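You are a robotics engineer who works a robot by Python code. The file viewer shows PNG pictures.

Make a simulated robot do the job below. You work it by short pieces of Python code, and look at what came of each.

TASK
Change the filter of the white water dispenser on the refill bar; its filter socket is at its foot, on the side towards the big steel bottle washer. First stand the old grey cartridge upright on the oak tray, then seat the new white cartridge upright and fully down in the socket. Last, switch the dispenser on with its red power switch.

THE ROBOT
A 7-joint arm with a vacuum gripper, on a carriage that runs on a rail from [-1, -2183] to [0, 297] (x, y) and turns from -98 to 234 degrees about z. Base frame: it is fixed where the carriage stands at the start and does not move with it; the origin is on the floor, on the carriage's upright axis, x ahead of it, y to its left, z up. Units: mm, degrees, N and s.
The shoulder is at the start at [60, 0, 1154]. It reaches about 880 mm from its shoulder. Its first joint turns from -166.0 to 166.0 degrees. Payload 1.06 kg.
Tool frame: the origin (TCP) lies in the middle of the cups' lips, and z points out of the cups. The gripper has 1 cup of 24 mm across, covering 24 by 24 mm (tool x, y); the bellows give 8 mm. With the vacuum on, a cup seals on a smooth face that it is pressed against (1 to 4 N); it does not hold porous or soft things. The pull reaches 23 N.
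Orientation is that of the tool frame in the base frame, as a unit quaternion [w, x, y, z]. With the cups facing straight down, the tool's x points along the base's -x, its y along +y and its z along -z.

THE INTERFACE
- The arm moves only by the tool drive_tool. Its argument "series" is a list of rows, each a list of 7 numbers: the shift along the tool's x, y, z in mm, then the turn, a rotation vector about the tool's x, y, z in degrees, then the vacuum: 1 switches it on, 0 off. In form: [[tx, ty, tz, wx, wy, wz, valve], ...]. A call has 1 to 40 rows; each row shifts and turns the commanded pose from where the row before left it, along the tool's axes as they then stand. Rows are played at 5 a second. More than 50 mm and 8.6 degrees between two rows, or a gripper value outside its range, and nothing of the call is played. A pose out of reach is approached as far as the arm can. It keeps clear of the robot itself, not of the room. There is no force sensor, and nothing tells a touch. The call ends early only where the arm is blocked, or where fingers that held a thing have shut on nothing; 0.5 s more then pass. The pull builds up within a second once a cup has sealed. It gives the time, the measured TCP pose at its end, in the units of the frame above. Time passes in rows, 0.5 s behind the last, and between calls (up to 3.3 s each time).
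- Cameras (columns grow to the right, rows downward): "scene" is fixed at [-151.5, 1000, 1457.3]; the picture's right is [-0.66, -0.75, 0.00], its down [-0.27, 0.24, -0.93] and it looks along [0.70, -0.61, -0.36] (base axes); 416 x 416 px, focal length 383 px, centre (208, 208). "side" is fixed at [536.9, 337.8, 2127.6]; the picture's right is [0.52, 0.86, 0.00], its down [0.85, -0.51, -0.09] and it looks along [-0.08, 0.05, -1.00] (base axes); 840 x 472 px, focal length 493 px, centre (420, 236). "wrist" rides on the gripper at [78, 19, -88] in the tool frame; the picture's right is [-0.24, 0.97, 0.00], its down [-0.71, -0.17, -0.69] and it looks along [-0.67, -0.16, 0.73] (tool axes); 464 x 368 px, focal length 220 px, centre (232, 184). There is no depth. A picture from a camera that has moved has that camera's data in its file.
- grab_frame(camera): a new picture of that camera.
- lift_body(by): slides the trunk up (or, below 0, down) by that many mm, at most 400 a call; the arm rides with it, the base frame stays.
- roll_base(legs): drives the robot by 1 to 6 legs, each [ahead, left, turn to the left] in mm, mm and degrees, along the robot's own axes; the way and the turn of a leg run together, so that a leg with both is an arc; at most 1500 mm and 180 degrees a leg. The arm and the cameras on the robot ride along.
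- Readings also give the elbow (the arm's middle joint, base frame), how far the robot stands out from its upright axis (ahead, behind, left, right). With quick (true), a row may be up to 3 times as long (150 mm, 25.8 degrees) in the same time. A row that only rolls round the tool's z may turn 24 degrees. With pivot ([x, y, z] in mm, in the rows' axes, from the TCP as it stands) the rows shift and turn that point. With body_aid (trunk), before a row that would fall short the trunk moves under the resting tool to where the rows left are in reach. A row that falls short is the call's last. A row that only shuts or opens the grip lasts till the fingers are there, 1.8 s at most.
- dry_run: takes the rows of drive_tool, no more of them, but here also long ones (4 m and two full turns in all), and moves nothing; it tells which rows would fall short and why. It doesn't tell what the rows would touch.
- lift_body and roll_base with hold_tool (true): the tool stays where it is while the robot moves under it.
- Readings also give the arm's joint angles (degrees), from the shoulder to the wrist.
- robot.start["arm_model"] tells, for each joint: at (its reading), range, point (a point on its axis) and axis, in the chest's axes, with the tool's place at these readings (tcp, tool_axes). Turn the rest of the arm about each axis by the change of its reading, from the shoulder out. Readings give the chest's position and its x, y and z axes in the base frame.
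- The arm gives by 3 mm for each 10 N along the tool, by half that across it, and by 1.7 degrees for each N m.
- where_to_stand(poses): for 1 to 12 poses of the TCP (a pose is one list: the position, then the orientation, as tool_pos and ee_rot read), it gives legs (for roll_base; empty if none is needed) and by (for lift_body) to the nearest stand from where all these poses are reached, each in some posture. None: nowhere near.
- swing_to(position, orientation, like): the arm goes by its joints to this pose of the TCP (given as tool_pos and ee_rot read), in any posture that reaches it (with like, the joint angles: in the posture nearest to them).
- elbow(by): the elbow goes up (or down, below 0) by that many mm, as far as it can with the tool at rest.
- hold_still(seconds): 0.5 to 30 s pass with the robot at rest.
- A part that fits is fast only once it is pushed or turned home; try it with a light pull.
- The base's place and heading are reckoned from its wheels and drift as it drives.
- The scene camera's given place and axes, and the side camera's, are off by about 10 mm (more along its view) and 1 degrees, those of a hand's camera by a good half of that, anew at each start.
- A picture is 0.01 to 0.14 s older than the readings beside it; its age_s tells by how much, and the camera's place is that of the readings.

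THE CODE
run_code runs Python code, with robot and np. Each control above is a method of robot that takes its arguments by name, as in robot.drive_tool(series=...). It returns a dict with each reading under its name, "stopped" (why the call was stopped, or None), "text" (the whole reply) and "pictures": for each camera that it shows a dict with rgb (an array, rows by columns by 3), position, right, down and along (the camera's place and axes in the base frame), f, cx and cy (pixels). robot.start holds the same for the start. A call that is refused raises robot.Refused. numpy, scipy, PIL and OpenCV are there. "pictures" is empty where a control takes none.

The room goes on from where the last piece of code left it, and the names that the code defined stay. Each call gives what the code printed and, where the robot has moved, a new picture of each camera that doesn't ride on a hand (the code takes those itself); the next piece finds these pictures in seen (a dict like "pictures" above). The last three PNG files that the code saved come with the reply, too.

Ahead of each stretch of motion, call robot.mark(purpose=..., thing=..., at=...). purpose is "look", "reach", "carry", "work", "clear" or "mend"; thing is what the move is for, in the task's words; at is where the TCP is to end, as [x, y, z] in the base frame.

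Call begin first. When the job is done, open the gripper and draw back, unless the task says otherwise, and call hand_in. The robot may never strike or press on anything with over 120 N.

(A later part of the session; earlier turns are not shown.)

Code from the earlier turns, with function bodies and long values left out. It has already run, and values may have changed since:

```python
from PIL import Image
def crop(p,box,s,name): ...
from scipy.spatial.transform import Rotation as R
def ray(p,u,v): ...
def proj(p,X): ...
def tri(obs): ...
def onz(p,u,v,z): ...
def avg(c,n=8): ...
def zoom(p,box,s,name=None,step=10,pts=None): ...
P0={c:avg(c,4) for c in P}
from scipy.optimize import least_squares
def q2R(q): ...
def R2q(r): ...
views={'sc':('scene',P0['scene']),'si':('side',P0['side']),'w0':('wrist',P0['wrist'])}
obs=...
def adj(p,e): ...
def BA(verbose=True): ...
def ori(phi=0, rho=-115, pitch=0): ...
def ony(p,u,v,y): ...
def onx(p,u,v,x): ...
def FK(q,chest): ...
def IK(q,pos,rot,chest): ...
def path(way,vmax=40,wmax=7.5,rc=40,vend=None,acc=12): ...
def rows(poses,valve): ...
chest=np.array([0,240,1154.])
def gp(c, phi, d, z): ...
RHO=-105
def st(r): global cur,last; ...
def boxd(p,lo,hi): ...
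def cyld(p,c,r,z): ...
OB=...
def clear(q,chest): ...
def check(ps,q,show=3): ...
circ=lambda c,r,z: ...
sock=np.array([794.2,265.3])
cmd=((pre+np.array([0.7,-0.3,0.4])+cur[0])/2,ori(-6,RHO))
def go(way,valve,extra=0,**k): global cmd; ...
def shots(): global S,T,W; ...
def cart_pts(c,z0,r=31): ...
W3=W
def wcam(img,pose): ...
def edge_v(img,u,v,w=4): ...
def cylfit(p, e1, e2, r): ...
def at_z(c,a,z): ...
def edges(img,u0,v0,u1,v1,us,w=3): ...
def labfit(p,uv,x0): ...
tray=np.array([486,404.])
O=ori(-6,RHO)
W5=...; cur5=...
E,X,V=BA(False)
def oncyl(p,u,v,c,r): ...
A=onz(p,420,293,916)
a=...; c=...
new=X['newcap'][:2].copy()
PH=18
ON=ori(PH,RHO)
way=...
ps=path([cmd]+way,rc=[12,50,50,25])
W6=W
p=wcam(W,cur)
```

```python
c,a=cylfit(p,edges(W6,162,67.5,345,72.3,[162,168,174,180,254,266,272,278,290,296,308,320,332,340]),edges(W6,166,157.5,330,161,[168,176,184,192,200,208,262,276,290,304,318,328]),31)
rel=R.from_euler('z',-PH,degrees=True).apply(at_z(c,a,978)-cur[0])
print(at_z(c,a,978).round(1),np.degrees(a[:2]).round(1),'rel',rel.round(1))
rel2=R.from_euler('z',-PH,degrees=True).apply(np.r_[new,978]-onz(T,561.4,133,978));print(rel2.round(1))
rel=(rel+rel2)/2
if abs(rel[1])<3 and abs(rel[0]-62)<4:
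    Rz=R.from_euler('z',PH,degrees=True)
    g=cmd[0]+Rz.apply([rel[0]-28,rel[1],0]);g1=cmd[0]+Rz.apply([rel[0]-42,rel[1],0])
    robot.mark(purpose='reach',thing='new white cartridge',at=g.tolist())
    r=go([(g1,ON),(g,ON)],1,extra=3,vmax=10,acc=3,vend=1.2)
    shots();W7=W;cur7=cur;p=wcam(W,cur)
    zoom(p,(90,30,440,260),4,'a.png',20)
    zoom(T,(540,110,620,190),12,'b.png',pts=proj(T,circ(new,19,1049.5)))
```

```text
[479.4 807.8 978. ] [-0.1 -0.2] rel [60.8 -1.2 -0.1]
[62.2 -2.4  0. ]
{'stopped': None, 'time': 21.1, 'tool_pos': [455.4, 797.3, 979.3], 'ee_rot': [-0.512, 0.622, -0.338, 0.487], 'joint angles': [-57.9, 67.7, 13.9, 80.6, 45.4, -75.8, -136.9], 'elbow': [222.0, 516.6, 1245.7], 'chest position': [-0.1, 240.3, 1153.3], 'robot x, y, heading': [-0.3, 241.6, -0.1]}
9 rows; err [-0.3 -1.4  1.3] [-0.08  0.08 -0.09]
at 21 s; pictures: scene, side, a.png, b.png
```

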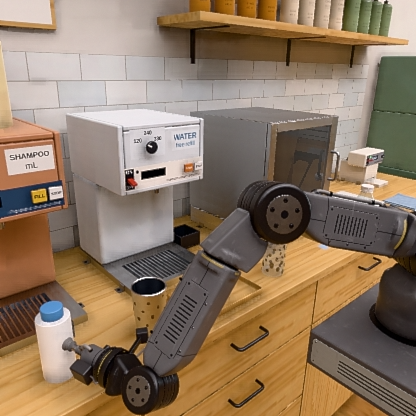

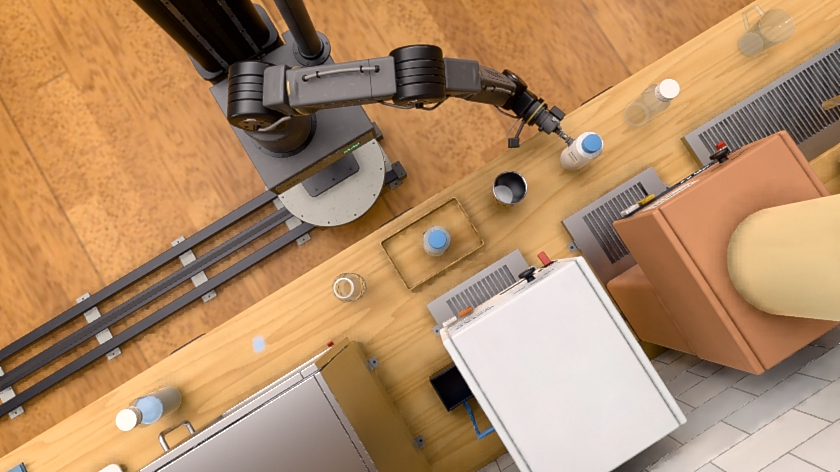

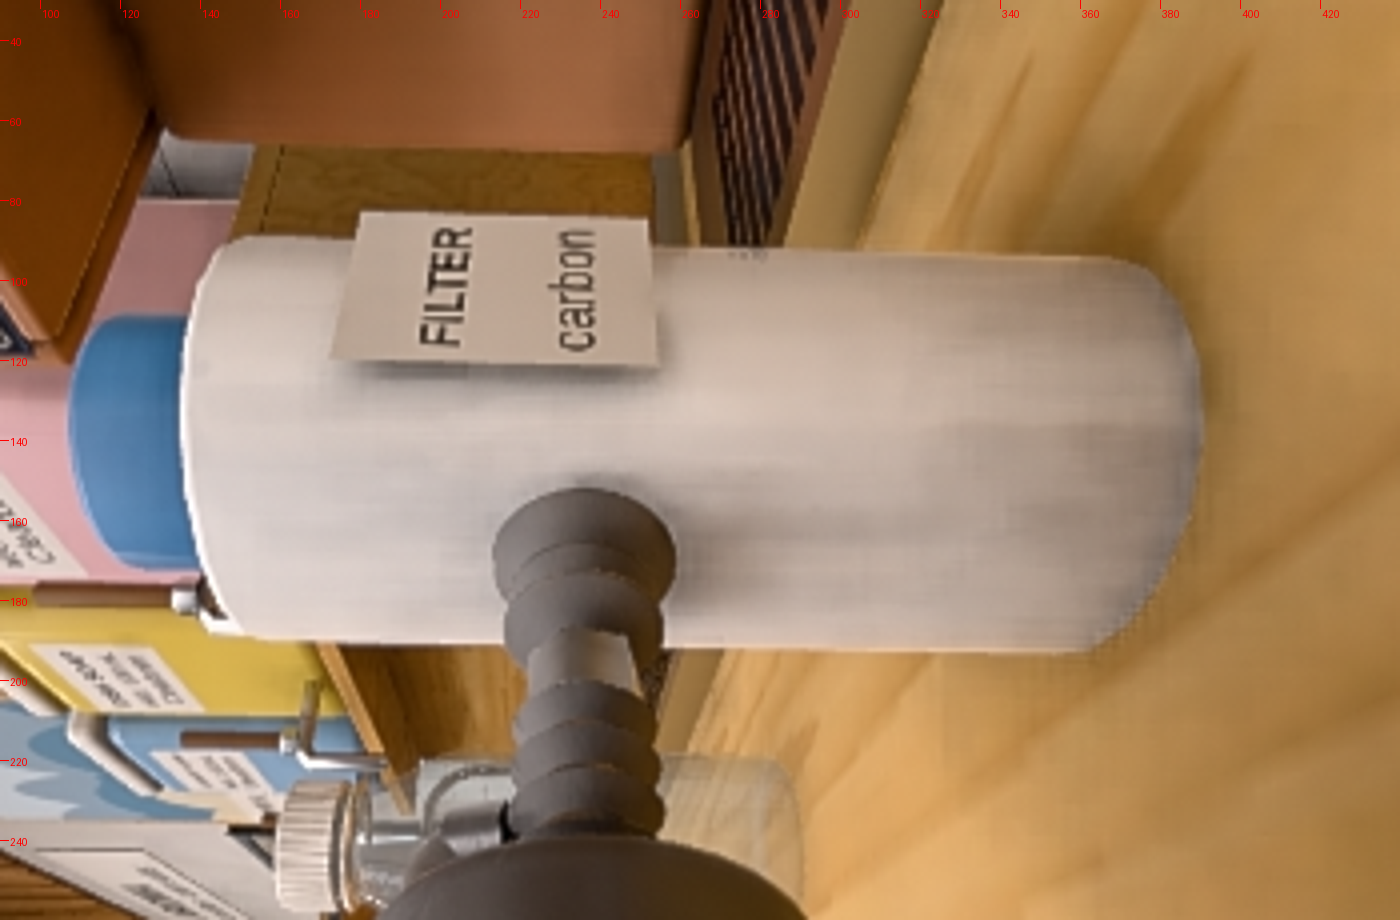

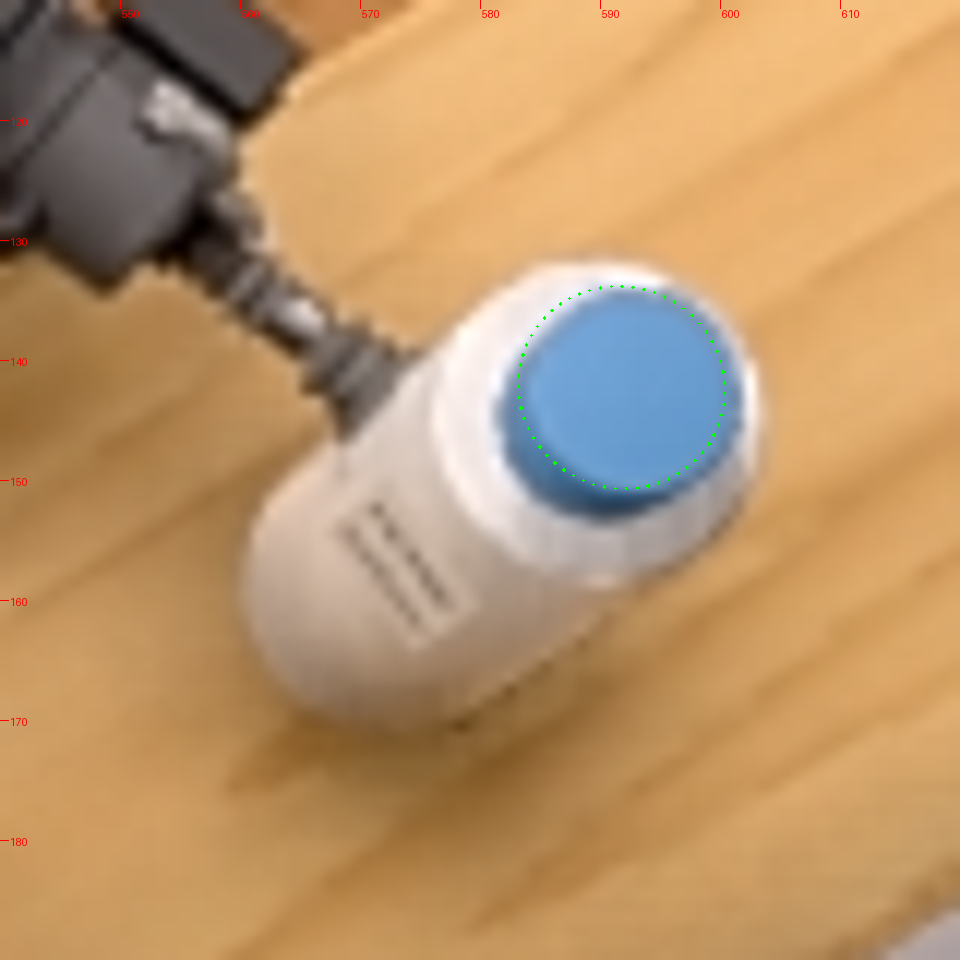

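```python
def heldfit(img,pose,phi):
    p=wcam(img,pose)
    c,a=cylfit(p,edges(img,152,88.7,365,94,[154,160,166,172,258,264,284,292,300,312,324,336,348,360]),edges(img,156,189.5,355,193,[158,176,184,192,200,208,262,268,280,292,304,316,328,340,350]),31)
    rel=R.from_euler('z',-phi,degrees=True).apply(at_z(c,a,pose[0][2])-pose[0])
    print('axis',at_z(c,a,pose[0][2]).round(1),'tilt',np.degrees(a[:2]).round(1),'rel',rel.round(1));return c,a
heldfit(W7,cur7,PH)
gN=cmd
robot.mark(purpose='carry',thing='new white cartridge',at=(gN[0]+[0,0,25]).tolist())
r=go([(gN[0]+[0,0,25],ON)],1,vmax=12,acc=6)
shots();p=wcam(W,cur);heldfit(W,cur,PH)
zoom(p,(90,30,440,260),4,'a.png',20)
way=[(gp([484,800],PH,31,1135),ON),(gp([495,600],5,31,1162),ori(5,RHO)),(gp([512,385],-6,31,1162),O),(gp([585,296],-6,31,1135),O),(gp([710,270],-6,31,1075),O),(gp(sock,-6,31,1066),O),(gp(sock,-6,31,1043),O)]
RC=[60,60,50,50,40,18]
ps=path([cmd]+way,vmax=34,acc=8,rc=RC);check(ps,np.array(last['joint angles']),2)
OB['nozzle']=lambda p:boxd(p,[675,425,1135],[705,455,1170]);OB['switch']=lambda p:boxd(p,[612,470,1190],[645,560,1305]);OB['socket']=lambda p:boxd(p,[752,223,900],[836,308,950])
fine=path([cmd]+way,vmax=6,acc=8,rc=RC)
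print({k:round(min(f(x) for pp,rr in fine for dz in(-79,0,51,71) for x in circ(pp+rr.apply([0,0,31]),31 if dz<70 else 19,pp[2]+dz)[::4])) for k,f in OB.items()})
print(len(ps),robot.dry_run(series=rows(ps,1))['text'])
```

```text
axis [483.7 808.5 979.3] tilt [-0.  -0.3] rel [30.4  1.9  0. ]
{'stopped': None, 'time': 22.3, 'tool_pos': [456.3, 798.8, 1002.4], 'ee_rot': [-0.514, 0.622, -0.337, 0.486], 'joint angles': [-57.6, 64.4, 14.1, 82.6, 46.2, -75.1, -137.9], 'elbow': [221.7, 509.0, 1265.4], 'chest position': [-0.1, 240.0, 1154.4], 'robot x, y, heading': [-0.3, 241.6, -0.1]}
4 rows; err [ 0.6  0.1 -0.6] [0.05 0.02 0.15]
axis [ 484.4  810.4 1002.4] tilt [ 0.3 -0.2] rel [30.3  2.3  0. ]
  [ 456.  799. 1003.] [ -58.   64.   14.   82.   46.  -75. -138.] {'cup': 47}
  [ 456.  797. 1027.] [ -57.   61.   15.   85.   47.  -74. -139.] {'cup': 46}
  [ 455.  793. 1082.] [ -56.   53.   16.   88.   49.  -72. -142.] {}
  [ 456.  757. 1136.] [ -54.   44.   16.   97.   52.  -72. -144.] {}
  [ 459.  691. 1149.] [ -50.   36.   16.  108.   54.  -74. -140.] {}
  [ 463.  623. 1158.] [ -47.   30.   15.  118.   55.  -76. -137.] {}
  [ 468.  556. 1162.] [ -44.   24.   13.  127.   55.  -76. -132.] {}
  [ 473.  488. 1162.] [ -40.   19.   10.  135.   52.  -76. -128.] {}
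  [ 479.  420. 1162.] [ -35.   15.    7.  141.   48.  -75. -124.] {}
  [ 506.  359. 1153.] [ -28.   16.    1.  143.   37.  -73. -118.] {}
  [ 550.  311. 1136.] [ -21.   21.   -4.  139.   25.  -71. -112.] {}
  [ 608.  288. 1109.] [ -17.   31.   -7.  129.   19.  -69. -108.] {'glass': 38, 'old': 48}
  [ 669.  276. 1082.] [ -14.   40.   -7.  116.   16.  -66. -107.] {'glass': 42, 'old': 30}
  [ 733.  270. 1069.] [ -12.   48.   -8.  102.   15.  -59. -107.] {'glass': 49, 'old': 42}
  [ 763.  269. 1051.] [ -11.   54.   -8.   94.   15.  -57. -107.] {'washer': 50, 'col': 41}
  [ 763.  269. 1043.] [ -11.   55.   -8.   93.   15.  -57. -107.] {'washer': 50, 'col': 41}
{'head': 56, 'washer': 50, 'glass': 34, 'cup': 46, 'counter': 62, 'plat': 167, 'shampoo': 164, 'col': 41, 'old': 30}
{'head': 0, 'washer': 116, 'glass': 107, 'cup': 52, 'counter': 14, 'plat': 318, 'shampoo': 109, 'col': 13, 'old': 19, 'nozzle': 114, 'switch': 75, 'socket': 14}
30 every row is in reach
at 22 s; pictures: scene, side, a.png
```

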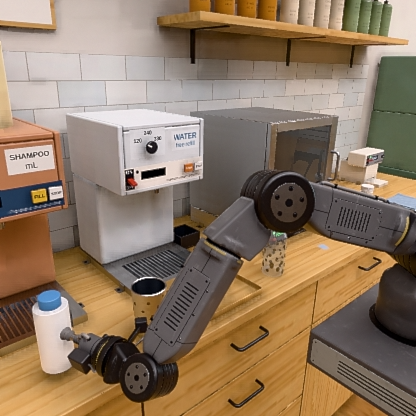

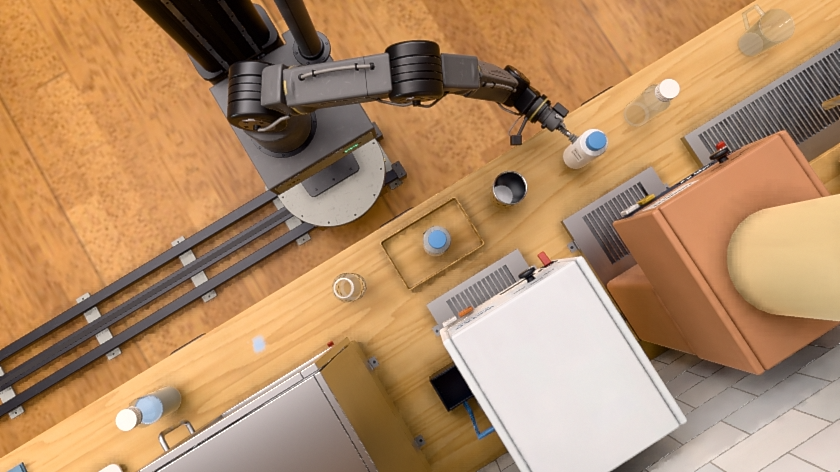

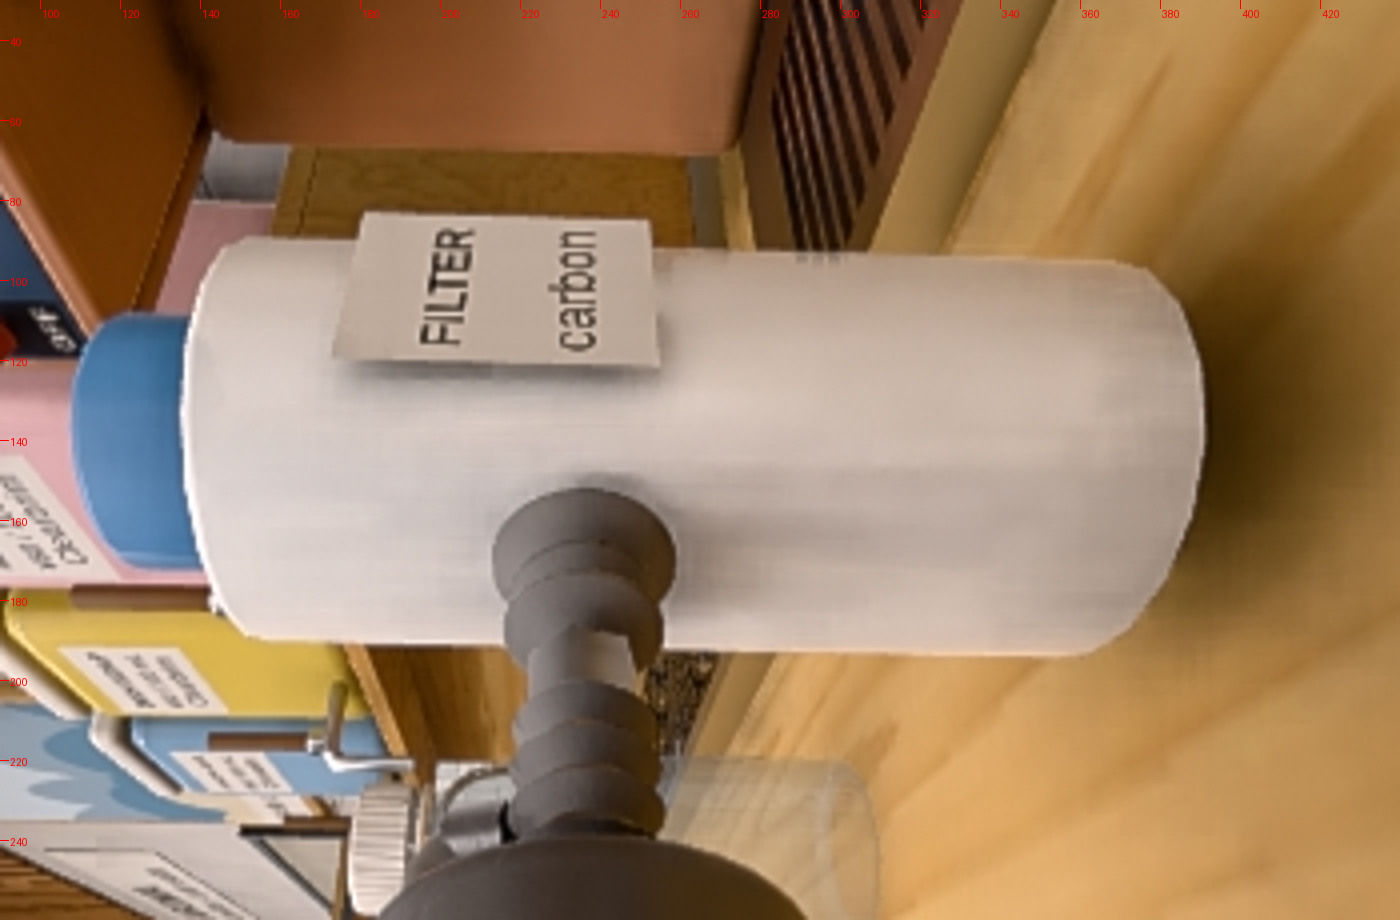

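```python
ins=np.array([764.3,266.8])
way=[(gp([484,800],PH,31,1135),ON),(gp([495,600],5,31,1165),ori(5,RHO)),(gp([515,380],-6,31,1168),O),(gp([575,262],-6,31,1145),O),(gp([700,255],-6,31,1078),O),(np.r_[ins,1066],O),(np.r_[ins,1040],O)]
RC=[60,60,50,45,40,18]
ps=path([cmd]+way,vmax=34,acc=8,rc=RC);check(ps,np.array(last['joint angles']),0)
fine=path([cmd]+way,vmax=6,acc=8,rc=RC)
cl={k:round(min(f(x) for pp,rr in fine for dz in(-79,0,51,71) for x in circ(pp+rr.apply([0,0,31]),31 if dz<70 else 19,pp[2]+dz)[::4])) for k,f in OB.items()};print(cl)
d=robot.dry_run(series=rows(ps,1))['text'];print(len(ps),d)
q=np.array(last['joint angles']);mn=1e9;j4=0
for pp,rr in ps:
    q=IK(q,pp,rr,chest);mn=min(mn,min(v for k,v in clear(q,chest).items()));j4=max(j4,q[3])
print(mn,j4)
if d.startswith('every') and cl['head']>=18 and cl['old']>=18 and mn>18 and j4<146:
    robot.mark(purpose='carry',thing='new white cartridge',at=[*ins.tolist(),983])
    r=go(way,1,vmax=34,acc=8,rc=RC)
    shots();W8=W;cur8=cur;p=wcam(W,cur);c,a=heldfit(W,cur,-6)
    sq=lambda c,h,z:np.array([[c[0]+h*x,c[1]+h*y,z] for t in np.linspace(-1,1,15) for x,y in[(t,1),(t,-1),(1,t),(-1,t)]])
    pb=dict(p);pb['rgb']=(255*(p['rgb']/255.)**0.6).astype(np.uint8)
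    zoom(pb,(290,30,464,270),5,'a.png',pts=proj(p,np.r_[sq(sock,41.5,950),circ(at_z(c,a,950),31,950)]))
    zoom(T,(410,340,490,430),11,'b.png',pts=proj(T,circ(X['oldcap'],19,cur[0][2]+71.5)))
    zoom(S,(160,170,220,260),11,'c.png',pts=proj(S,circ(X['oldcap'],19,cur[0][2]+71.5)))
```

```text
{'head': 65, 'washer': 41, 'glass': 26, 'cup': 46, 'counter': 62, 'plat': 173, 'shampoo': 164, 'col': 42, 'old': 44, 'nozzle': 121, 'switch': 130, 'socket': 76}
{'head': 19, 'washer': 107, 'glass': 80, 'cup': 54, 'counter': 14, 'plat': 322, 'shampoo': 109, 'col': 15, 'old': 28, 'nozzle': 131, 'switch': 74, 'socket': 11}
32 every row is in reach
25.85714501291926 144.67012181930488
{'stopped': None, 'time': 28.8, 'tool_pos': [765.1, 267.2, 1040.2], 'ee_rot': [-0.402, 0.536, -0.461, 0.582], 'joint angles': [-11.4, 55.2, -7.8, 92.8, 15.3, -57.3, -106.6], 'elbow': [348.3, 289.2, 1312.2], 'chest position': [0.0, 239.9, 1154.2], 'robot x, y, heading': [-0.3, 241.6, -0.1]}
31 rows; err [0.8 0.4 0.2] [ 0.33 -0.06 -0.06]
axis [ 796.3  267.  1040.2] tilt [ 1.  -0.1] rel [31.  3.  0.]
at 29 s; pictures: scene, side, a.png, b.png, c.png
```

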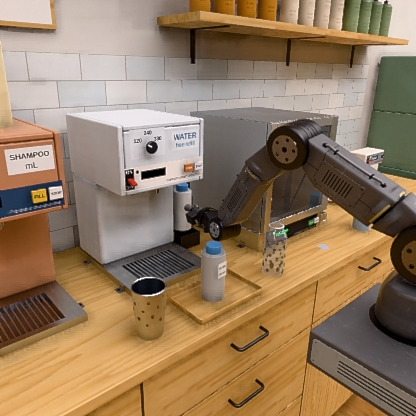

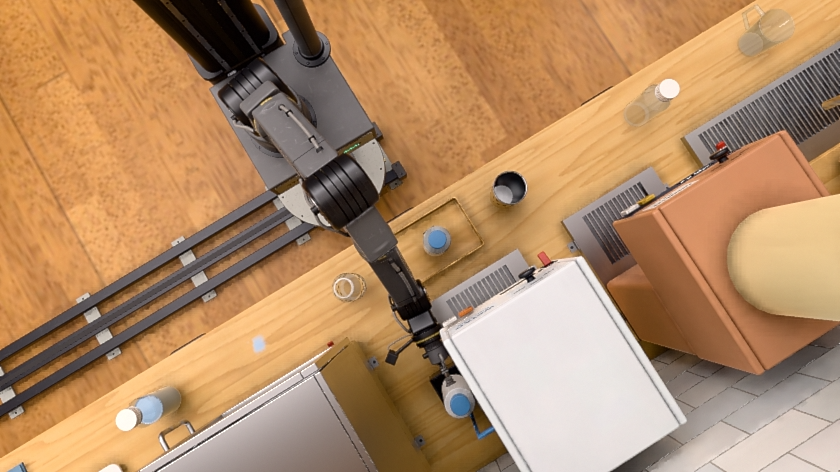

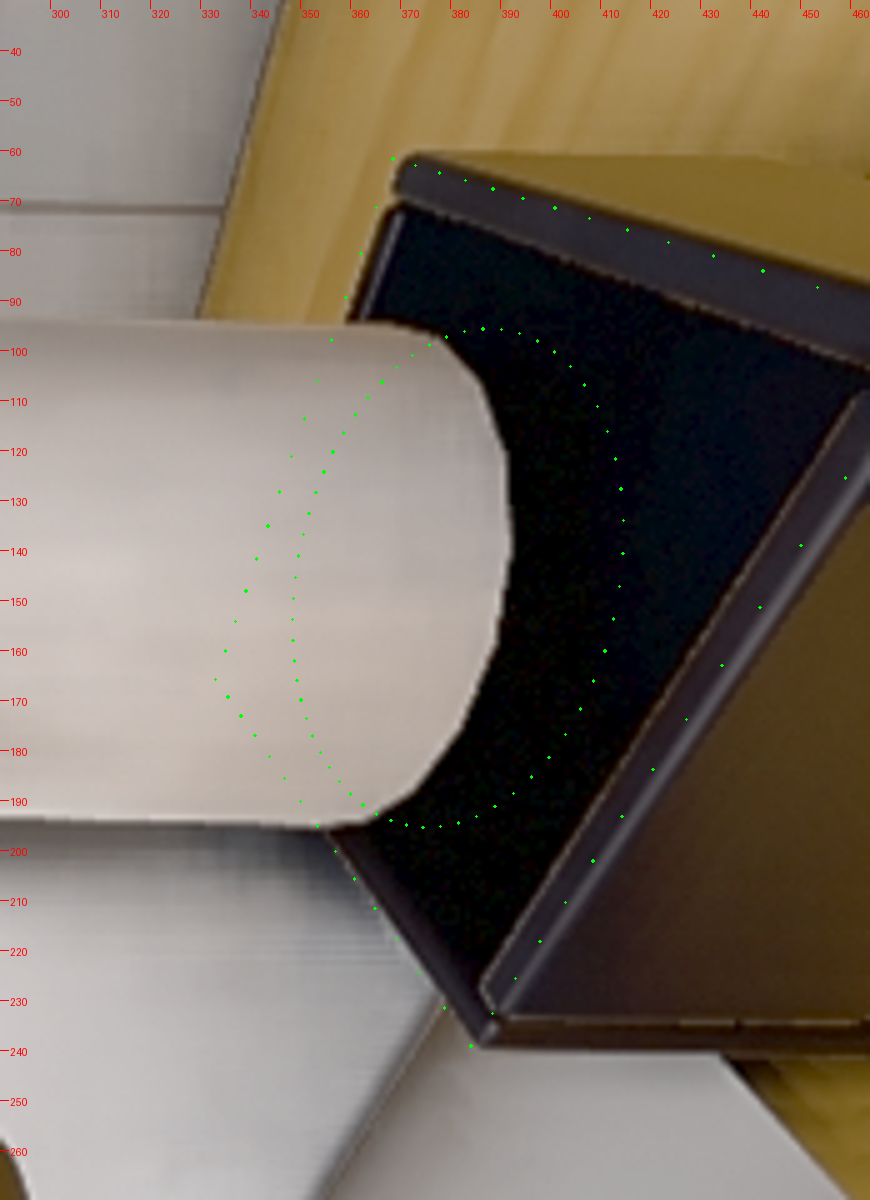

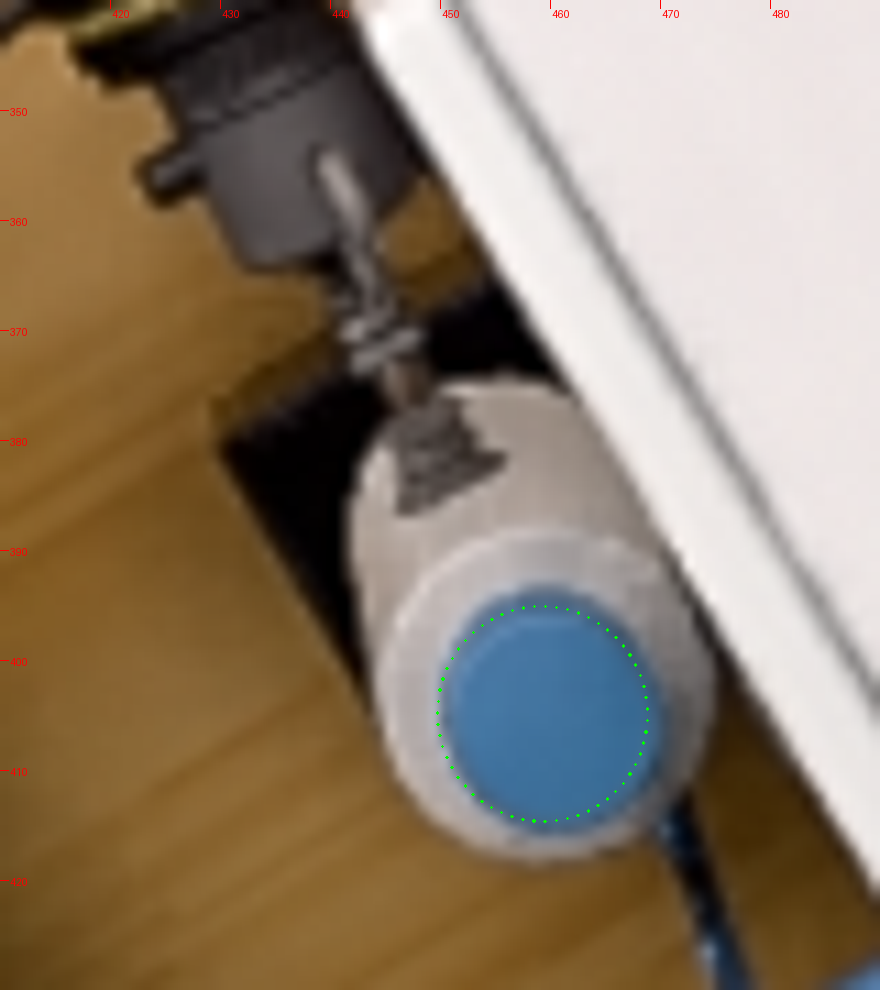

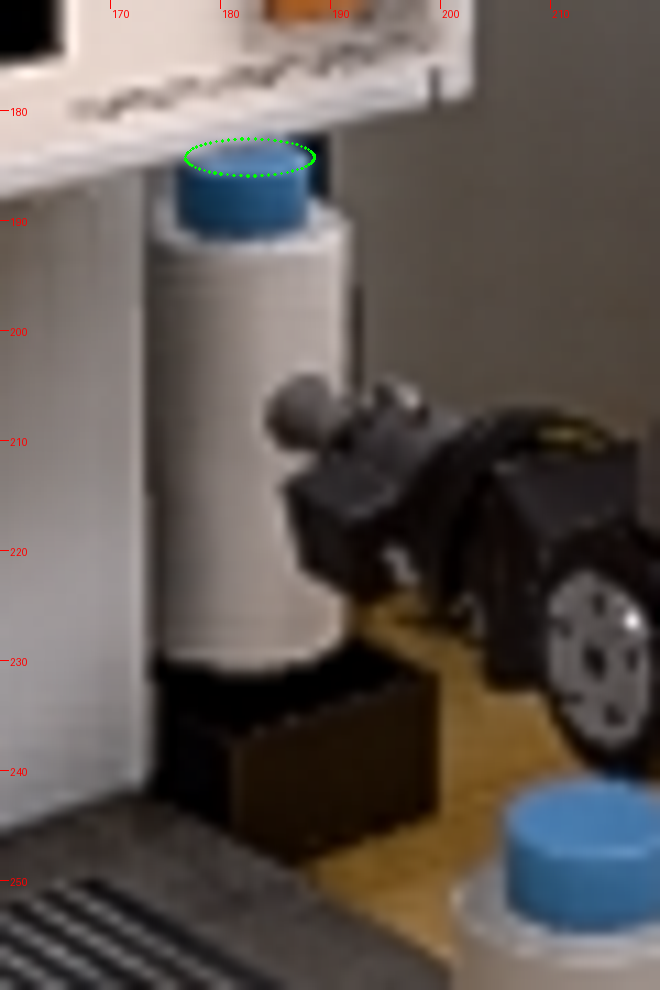

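```python
b=oncyl(p,392.4,137,at_z(c,a,961),31);print('bottom',b.round(1),'below tcp',cur[0][2]-b[2])
ins2=ins+[-0.4,-0.7]
robot.mark(purpose='carry',thing='new white cartridge',at=[*ins2.tolist(),982.3])
r=go([(np.r_[ins2,1032],O),(np.r_[ins2,982.3],O)],1,vmax=10,acc=3,vend=1.5,rc=4)
shots();W9=W;p=wcam(W,cur)
c,a=cylfit(p,edges(W,152,88.7,365,94,[154,160,166,172,258,264,276,284,292,300,312]),edges(W,156,189.5,355,193,[158,176,184,192,200,208,262,268,280,292]),31)
print('axis',at_z(c,a,983).round(1),np.degrees(a[:2]).round(1))
zoom(p,(90,30,440,260),4,'a.png',20,pts=proj(p,circ(at_z(c,a,1055),19,1055.3)))
i1=zoom(S,(160,180,220,260),10);i0=zoom(P0['scene'],(160,180,220,260),10)
Image.fromarray(np.hstack([np.array(i0),np.array(i1)])).save('b.png')
i1=zoom(T,(420,350,490,420),9);i0=zoom(P0['side'],(420,350,490,420),9)
Image.fromarray(np.hstack([np.array(i0),np.array(i1)])).save('c.png')
```

```text
bottom [769.9 248.7 961.3] below tcp 78.94043996061407
{'stopped': None, 'time': 30.8, 'tool_pos': [764.0, 268.9, 985.7], 'ee_rot': [-0.402, 0.536, -0.46, 0.583], 'joint angles': [-10.6, 63.1, -6.7, 88.7, 15.3, -61.4, -106.1], 'elbow': [371.1, 295.7, 1272.0], 'chest position': [-0.3, 240.0, 1154.5], 'robot x, y, heading': [-0.3, 241.6, -0.1]}
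9 rows; err [0.1 2.8 3.4] [ 0.21 -0.17 -0.05]
axis [794.7 268.2 983. ] [ 0.1 -0.5]
at 31 s; pictures: scene, side, a.png, b.png, c.png
```

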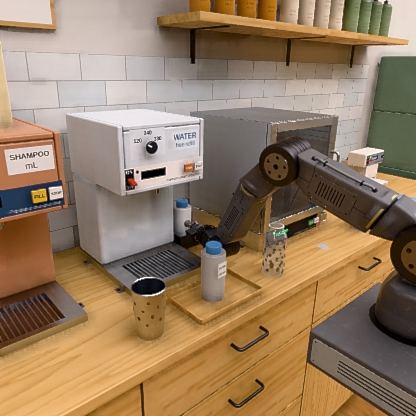

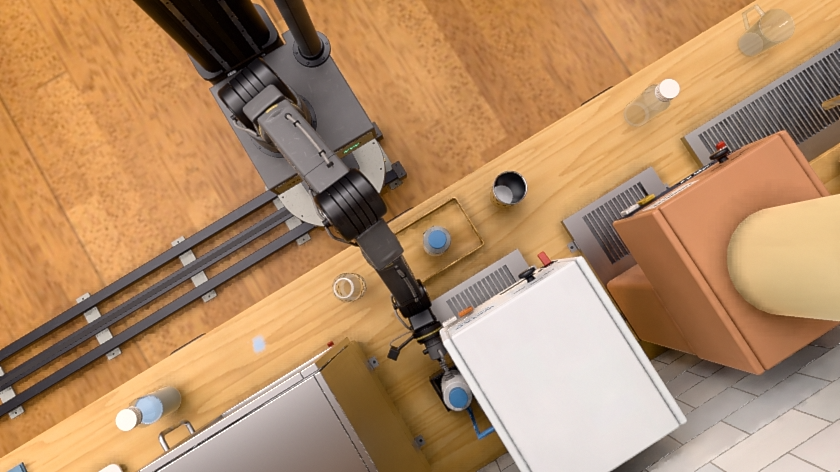

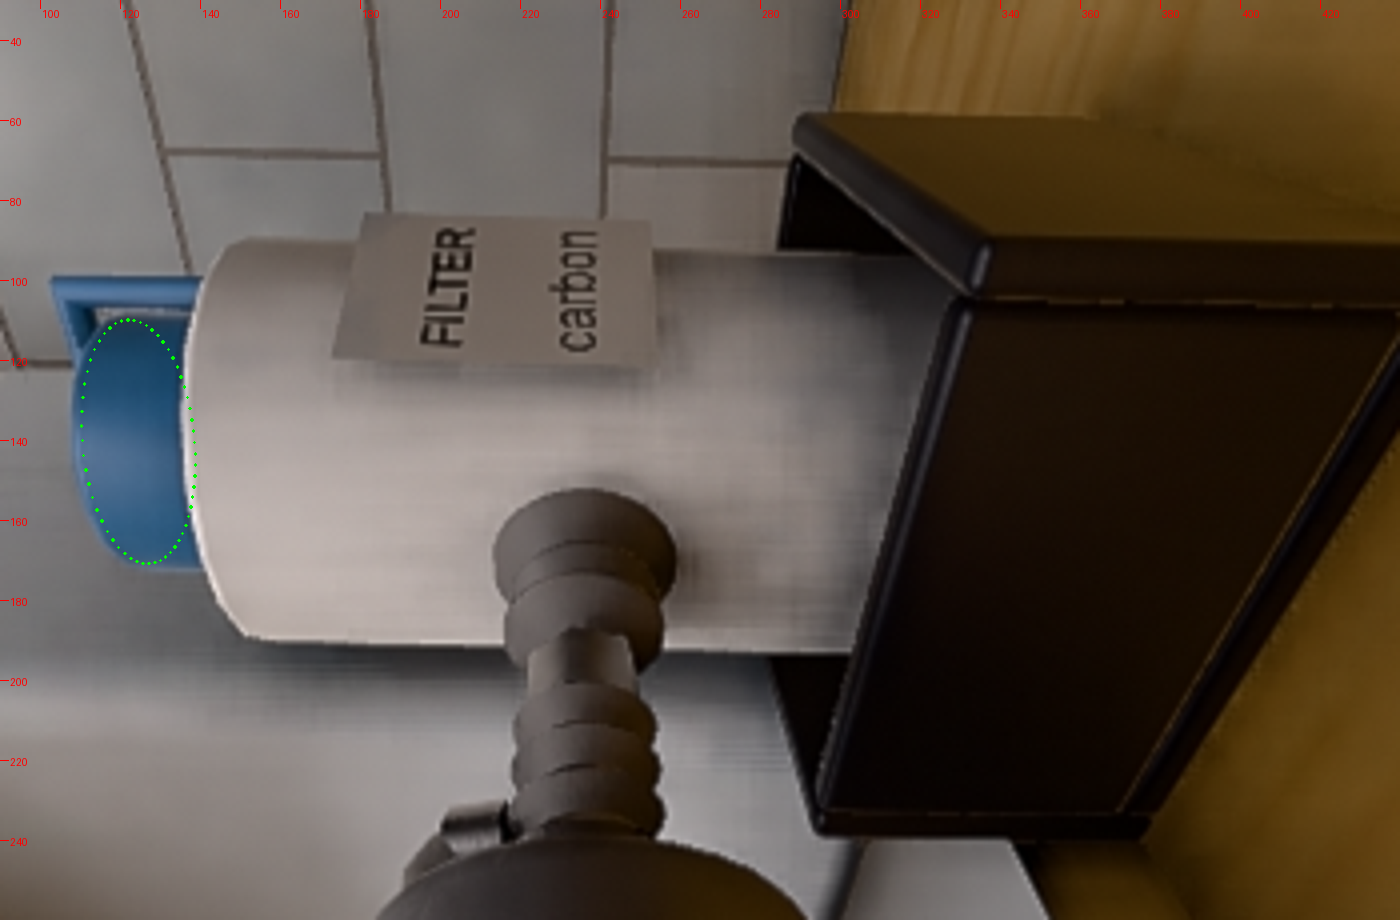

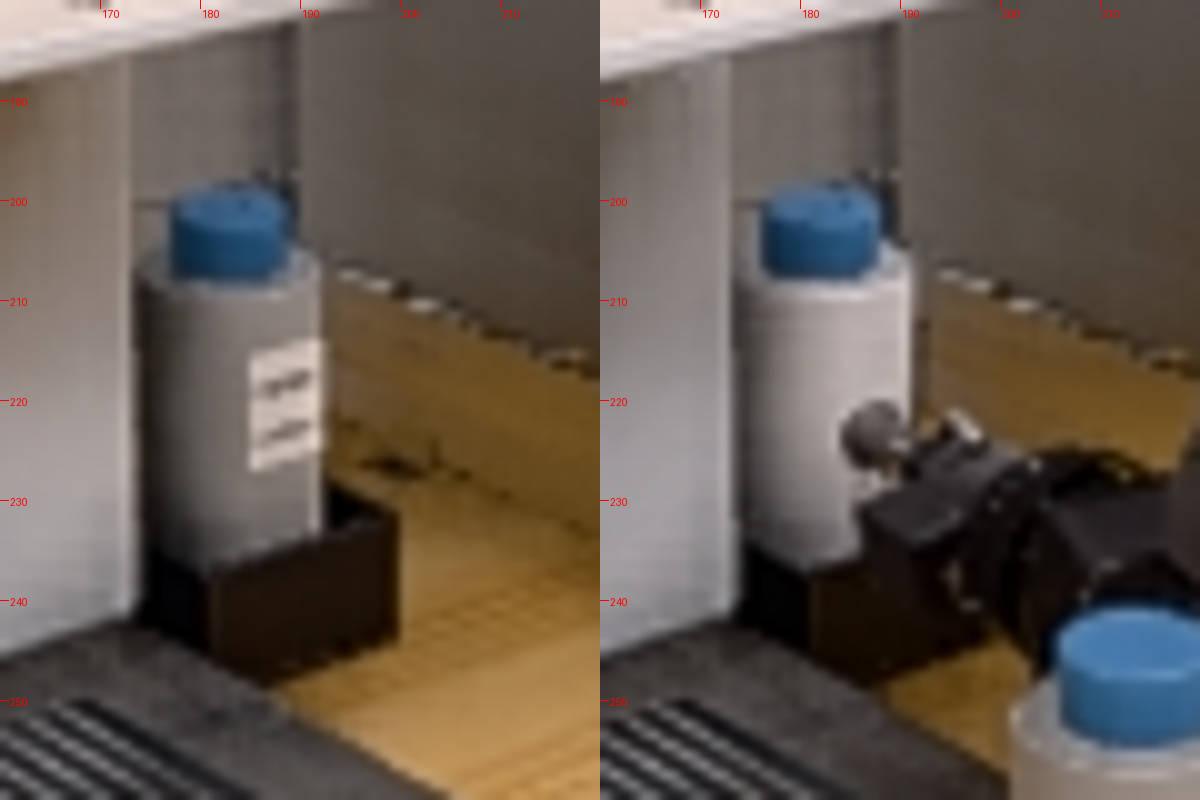

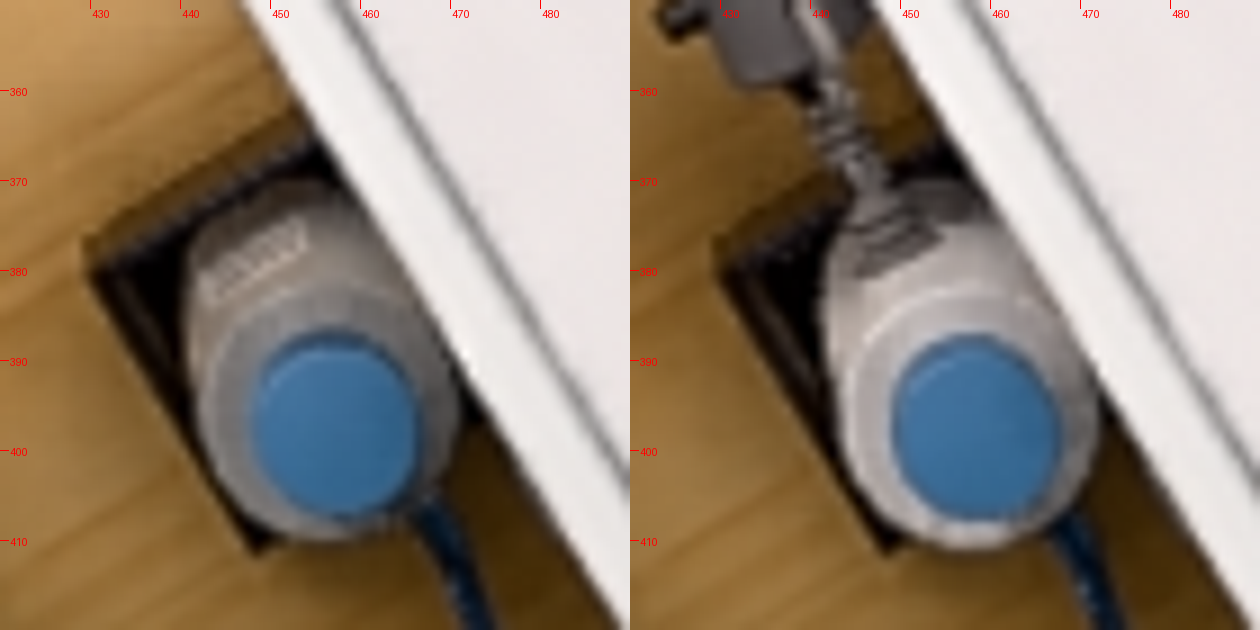

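```python
def edge_u(img,u,v,w=3):
    t={'rgb':img['rgb'].transpose(1,0,2)};return edge_v(t,v,u,w)
for nm,img,cs,ut,vt in[('old',W3,[(303.5,56.5),(366,86.5),(311.5,237.5)],155.2,137),('new',W9,[(288.7,58.5),(338,90.3),(293.8,238.3)],135.2,137)]:
    def f(x):
        pp=wcam(img,(x,cur[1]));return (proj(pp,[X['soBR'],X['soFR'],X['soFL']])-cs).ravel()
    s=least_squares(f,cur[0]);pp=wcam(img,(s.x,cur[1]))
    cc=s.x+R.from_euler('z',-6,degrees=True).apply([31,2,0])
    print(nm,'tcp',s.x.round(1),s.fun.round(1),'shoulder z',oncyl(pp,edge_u(img,ut,vt),vt,cc,31)[2].round(1))
# switch geometry
print('tip top -y',tri([(V['w1'],447.6,179.6),(V['si'],537.8,255.2),(V['w5'],96.3,183.5)]))
print('tip top +y',tri([(V['w1'],456,178.6),(V['si'],543.7,251.5),(V['w5'],99,190.7)]))
print('tip bottom',ony(V['w5'],101.2,183.5,536).round(1),'root top',onx(V['w1'],445.8,193.3,641).round(1),onx(V['w1'],453.6,192.3,641).round(1),'root bottom',onx(V['w5'],103.3,174,641).round(1))
```

```text
old tcp [764.8 269.6 996.2] [ 1.3 -0.8 -1.   0.2  0.5  0.5] shoulder z 1037.1
new tcp [764.2 268.  986.5] [ 1.1 -0.5 -1.1  0.   0.8  0.4] shoulder z 1037.2
tip top -y (array([ 615.77800924,  537.74060616, 1204.88481774]), [array([-0.2,  0.4]), array([-0.2, -0.3]), array([0.3, 0.1])])
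tip top +y (array([ 615.74989215,  550.6885422 , 1205.36822923]), [array([0. , 0.2]), array([-0.1, -0.3]), array([ 0.2, -0.1])])
tip bottom [ 614.   536.  1196.7] root top [ 641.   538.7 1213.6] [ 641.   550.8 1214. ] root bottom [ 641.   537.8 1206.8]
at 31 s; pictures: none, as the robot has not moved
```

```python
O0=ori(0,RHO)
way=[(cmd[0]+O.apply([0,0,-32])+[0,0,6],O),([640,284,1088],O),([588,385,1150],ori(-3,RHO)),([585,540,1176],O0),([623,543.5,1177],O0)]
RC=[14,45,50,28]
ps=path([cmd]+way,rc=RC,vend=3,acc=10);check(ps,np.array(last['joint angles']),1)
d=robot.dry_run(series=rows(ps,0))['text'];print(len(ps),d)
q=np.array(last['joint angles']);mn=1e9
for pp,rr in ps:
    q=IK(q,pp,rr,chest);cc=clear(q,chest);mn=min(mn,cc['old'],cc['glass'],cc['cup'])
if d.startswith('every') and mn>18:
    robot.mark(purpose='clear',thing='new white cartridge',at=cmd[0].tolist())
    st(robot.drive_tool(series=[[0,0,0,0,0,0,0]]))
    robot.mark(purpose='reach',thing='red power switch',at=[623,543.5,1177])
    r=go(way,0,rc=RC,vend=3,acc=10)
    shots();W10=W;p=wcam(W,cur)
    lev=np.array([[615.8,537.7,1205],[615.8,550.7,1205],[618,537.7,1197.5],[618,550.7,1197.5],[641,538,1213.8],[641,538,1206.8],X['lamp'],X['plTR'],X['plBR']])
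    zoom(p,(110,100,290,240),7,'a.png',pts=proj(p,lev))
    zoom(S,(110,150,240,310),7,'b.png')
    zoom(T,(490,200,580,290),10,'c.png')
```

```text
[764. 266. 982.] [ -10.   63.   -7.   89.   15.  -61. -106.] {'washer': 47, 'glass': 46, 'counter': 22, 'col': 43, 'old': 41, 'socket': 19}
  [755. 267. 984.] [ -11.   62.   -7.   91.   15.  -63. -106.] {'washer': 48, 'glass': 46, 'counter': 24, 'col': 48, 'old': 40, 'socket': 21}
  [737. 269. 988.] [ -11.   60.   -7.   96.   15.  -65. -106.] {'washer': 50, 'glass': 41, 'counter': 28, 'old': 36, 'socket': 30}
  [ 717.  272. 1005.] [ -12.   56.   -7.  102.   16.  -67. -106.] {'glass': 39, 'counter': 45, 'old': 30}
  [ 693.  276. 1031.] [ -13.   50.   -7.  109.   16.  -68. -106.] {'glass': 38, 'old': 26}
  [ 667.  280. 1059.] [ -14.   44.   -7.  115.   17.  -68. -107.] {'glass': 39, 'old': 23}
  [ 643.  292. 1085.] [ -16.   38.   -6.  121.   19.  -68. -108.] {'glass': 33, 'old': 24}
  [ 624.  316. 1107.] [ -19.   33.   -5.  125.   21.  -68. -111.] {'head': 48, 'glass': 49, 'old': 26}
  [ 609.  345. 1125.] [ -22.   29.   -3.  126.   25.  -67. -114.] {'head': 39, 'old': 31}
  [ 596.  377. 1142.] [ -25.   26.   -1.  127.   30.  -66. -117.] {'head': 38, 'old': 45}
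  [ 589.  412. 1154.] [ -28.   25.    1.  126.   35.  -65. -121.] {'head': 41}
  [ 587.  449. 1161.] [ -31.   26.    3.  122.   39.  -65. -125.] {'head': 41, 'switch': 34}
  [ 586.  486. 1167.] [ -34.   27.    4.  118.   43.  -65. -129.] {'head': 42, 'switch': 26}
  [ 586.  520. 1173.] [ -36.   29.    5.  114.   47.  -64. -133.] {'head': 42, 'switch': 23}
  [ 600.  539. 1176.] [ -37.   31.    6.  109.   48.  -63. -136.] {'head': 28, 'switch': 9}
  [ 616.  543. 1177.] [ -36.   33.    5.  106.   48.  -61. -136.] {'head': 12, 'switch': 0}
  [ 623.  544. 1177.] [ -36.   34.    5.  104.   47.  -61. -137.] {'head': 5, 'switch': 0}
{'head': 5, 'washer': 47, 'glass': 33, 'cup': 112, 'counter': 22, 'plat': 228, 'shampoo': 125, 'col': 43, 'old': 23, 'nozzle': 79, 'switch': 0, 'socket': 19}
17 every row is in reach
{'stopped': None, 'time': 31.6, 'tool_pos': [764.2, 267.5, 983.0], 'ee_rot': [-0.4, 0.539, -0.459, 0.583], 'joint angles': [-10.7, 63.1, -6.9, 88.8, 15.4, -61.1, -106.4], 'elbow': [371.1, 295.7, 1272.0], 'chest position': [-0.3, 239.9, 1154.5], 'robot x, y, heading': [-0.3, 241.6, -0.1]}
{'stopped': None, 'time': 35.2, 'tool_pos': [622.2, 546.4, 1176.7], 'ee_rot': [-0.429, 0.56, -0.429, 0.563], 'joint angles': [-35.5, 33.8, 5.7, 104.2, 47.5, -61.1, -137.2], 'elbow': [232.3, 369.2, 1408.4], 'chest position': [-0.3, 239.9, 1154.8], 'robot x, y, heading': [-0.3, 241.6, -0.1]}
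16 rows; err [-0.8  2.9 -0.3] [-0.24 -0.19 -0.15]
at 35 s; pictures: scene, side, a.png, b.png, c.png
```

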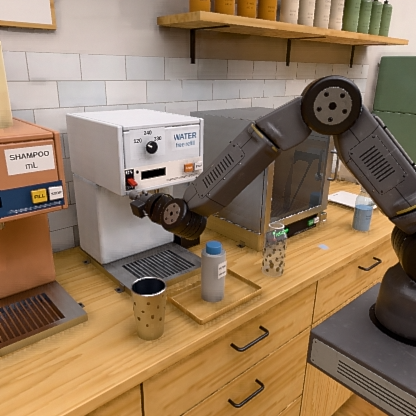

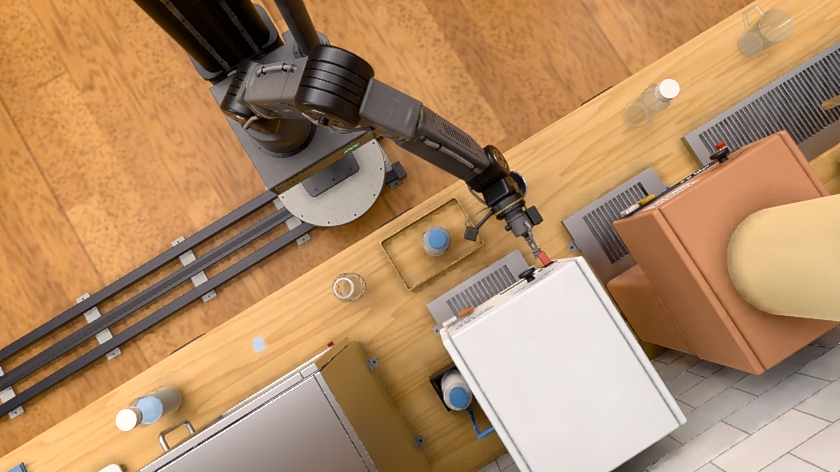

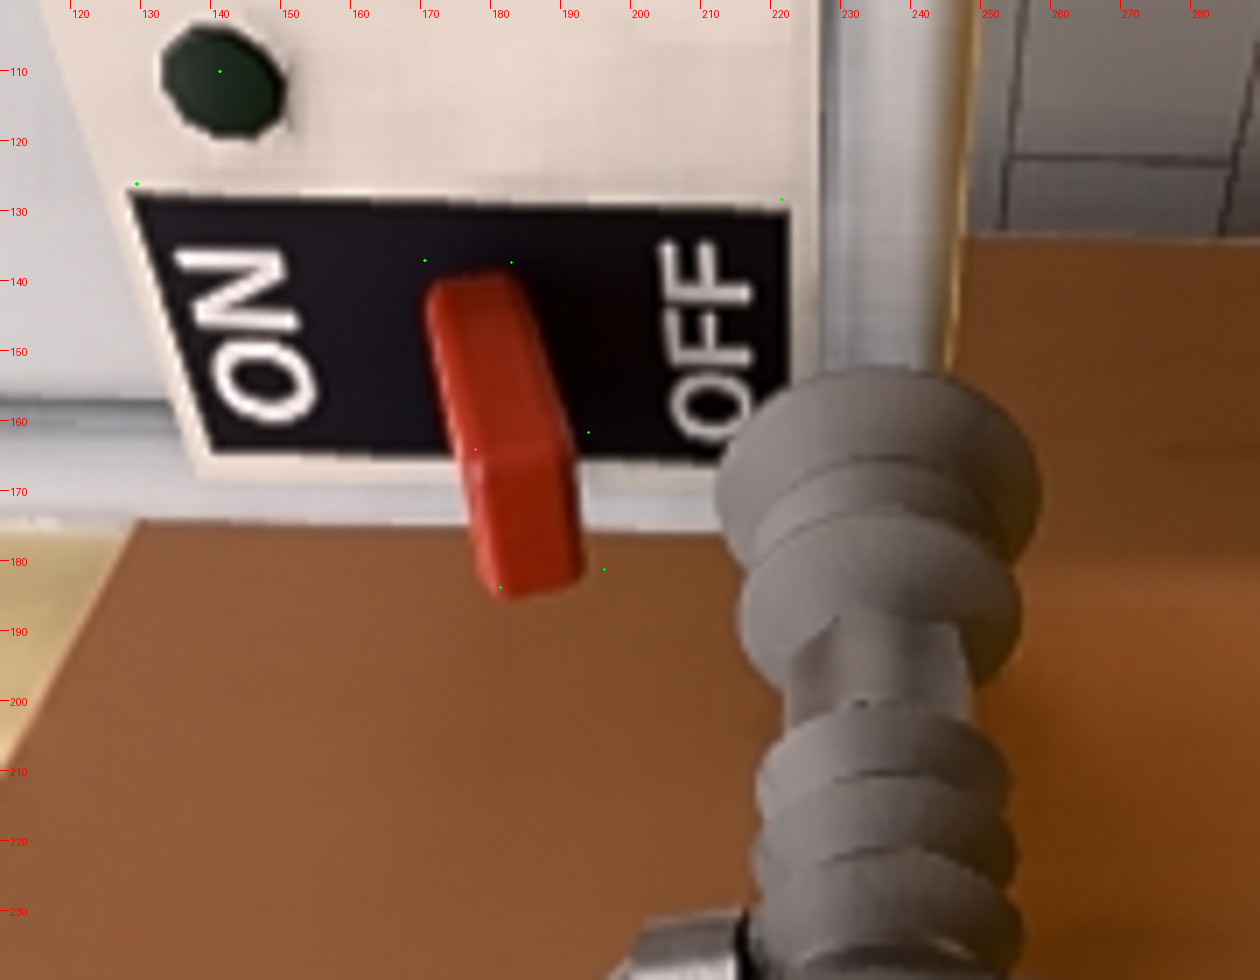

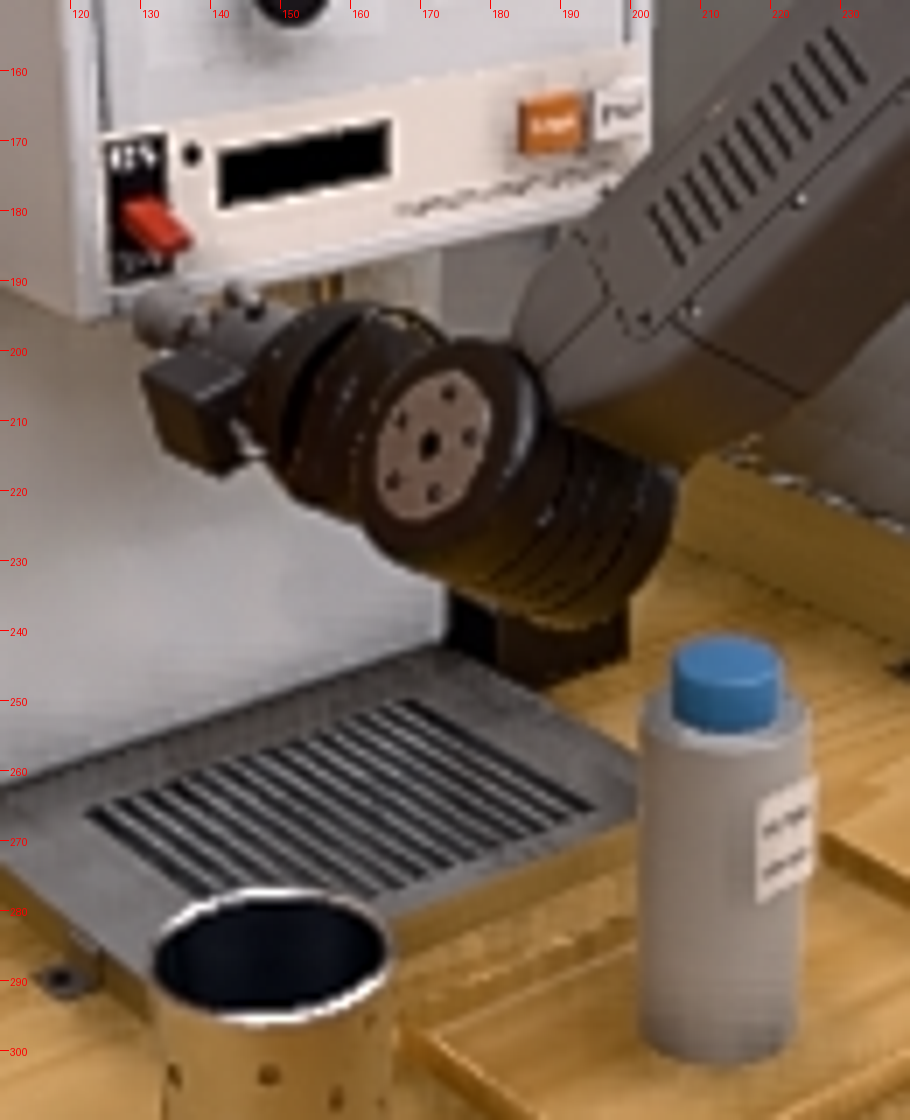

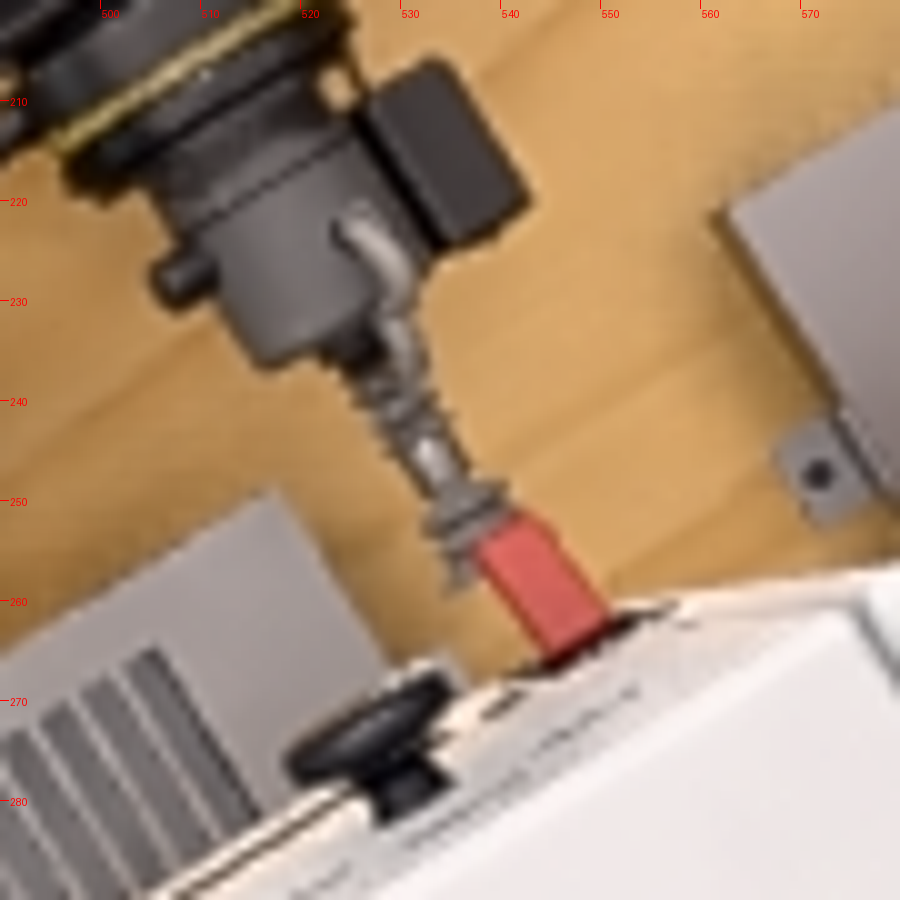

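```python
robot.mark(purpose='work',thing='red power switch',at=[624.5,543,1201])
r=go([([624.5,543,1185],O0),([624.5,543,1201],O0)],0,vmax=6,acc=3,vend=2,rc=4)
shots();p=wcam(W,cur)
zoom(p,(110,0,330,240),4,'a.png',20)
zoom(S,(110,120,220,220),9,'b.png')
```

```text
{'stopped': None, 'time': 36.9, 'tool_pos': [623.5, 544.5, 1201.6], 'ee_rot': [-0.43, 0.56, -0.429, 0.563], 'joint angles': [-35.4, 31.1, 5.5, 103.7, 48.8, -58.8, -139.7], 'elbow': [224.5, 360.8, 1420.6], 'chest position': [-0.3, 239.9, 1154.8], 'robot x, y, heading': [-0.3, 241.6, -0.1]}
6 rows; err [-1.   1.5  0.6] [-0.17 -0.24 -0.08]
at 37 s; pictures: scene, side, a.png, b.png
```

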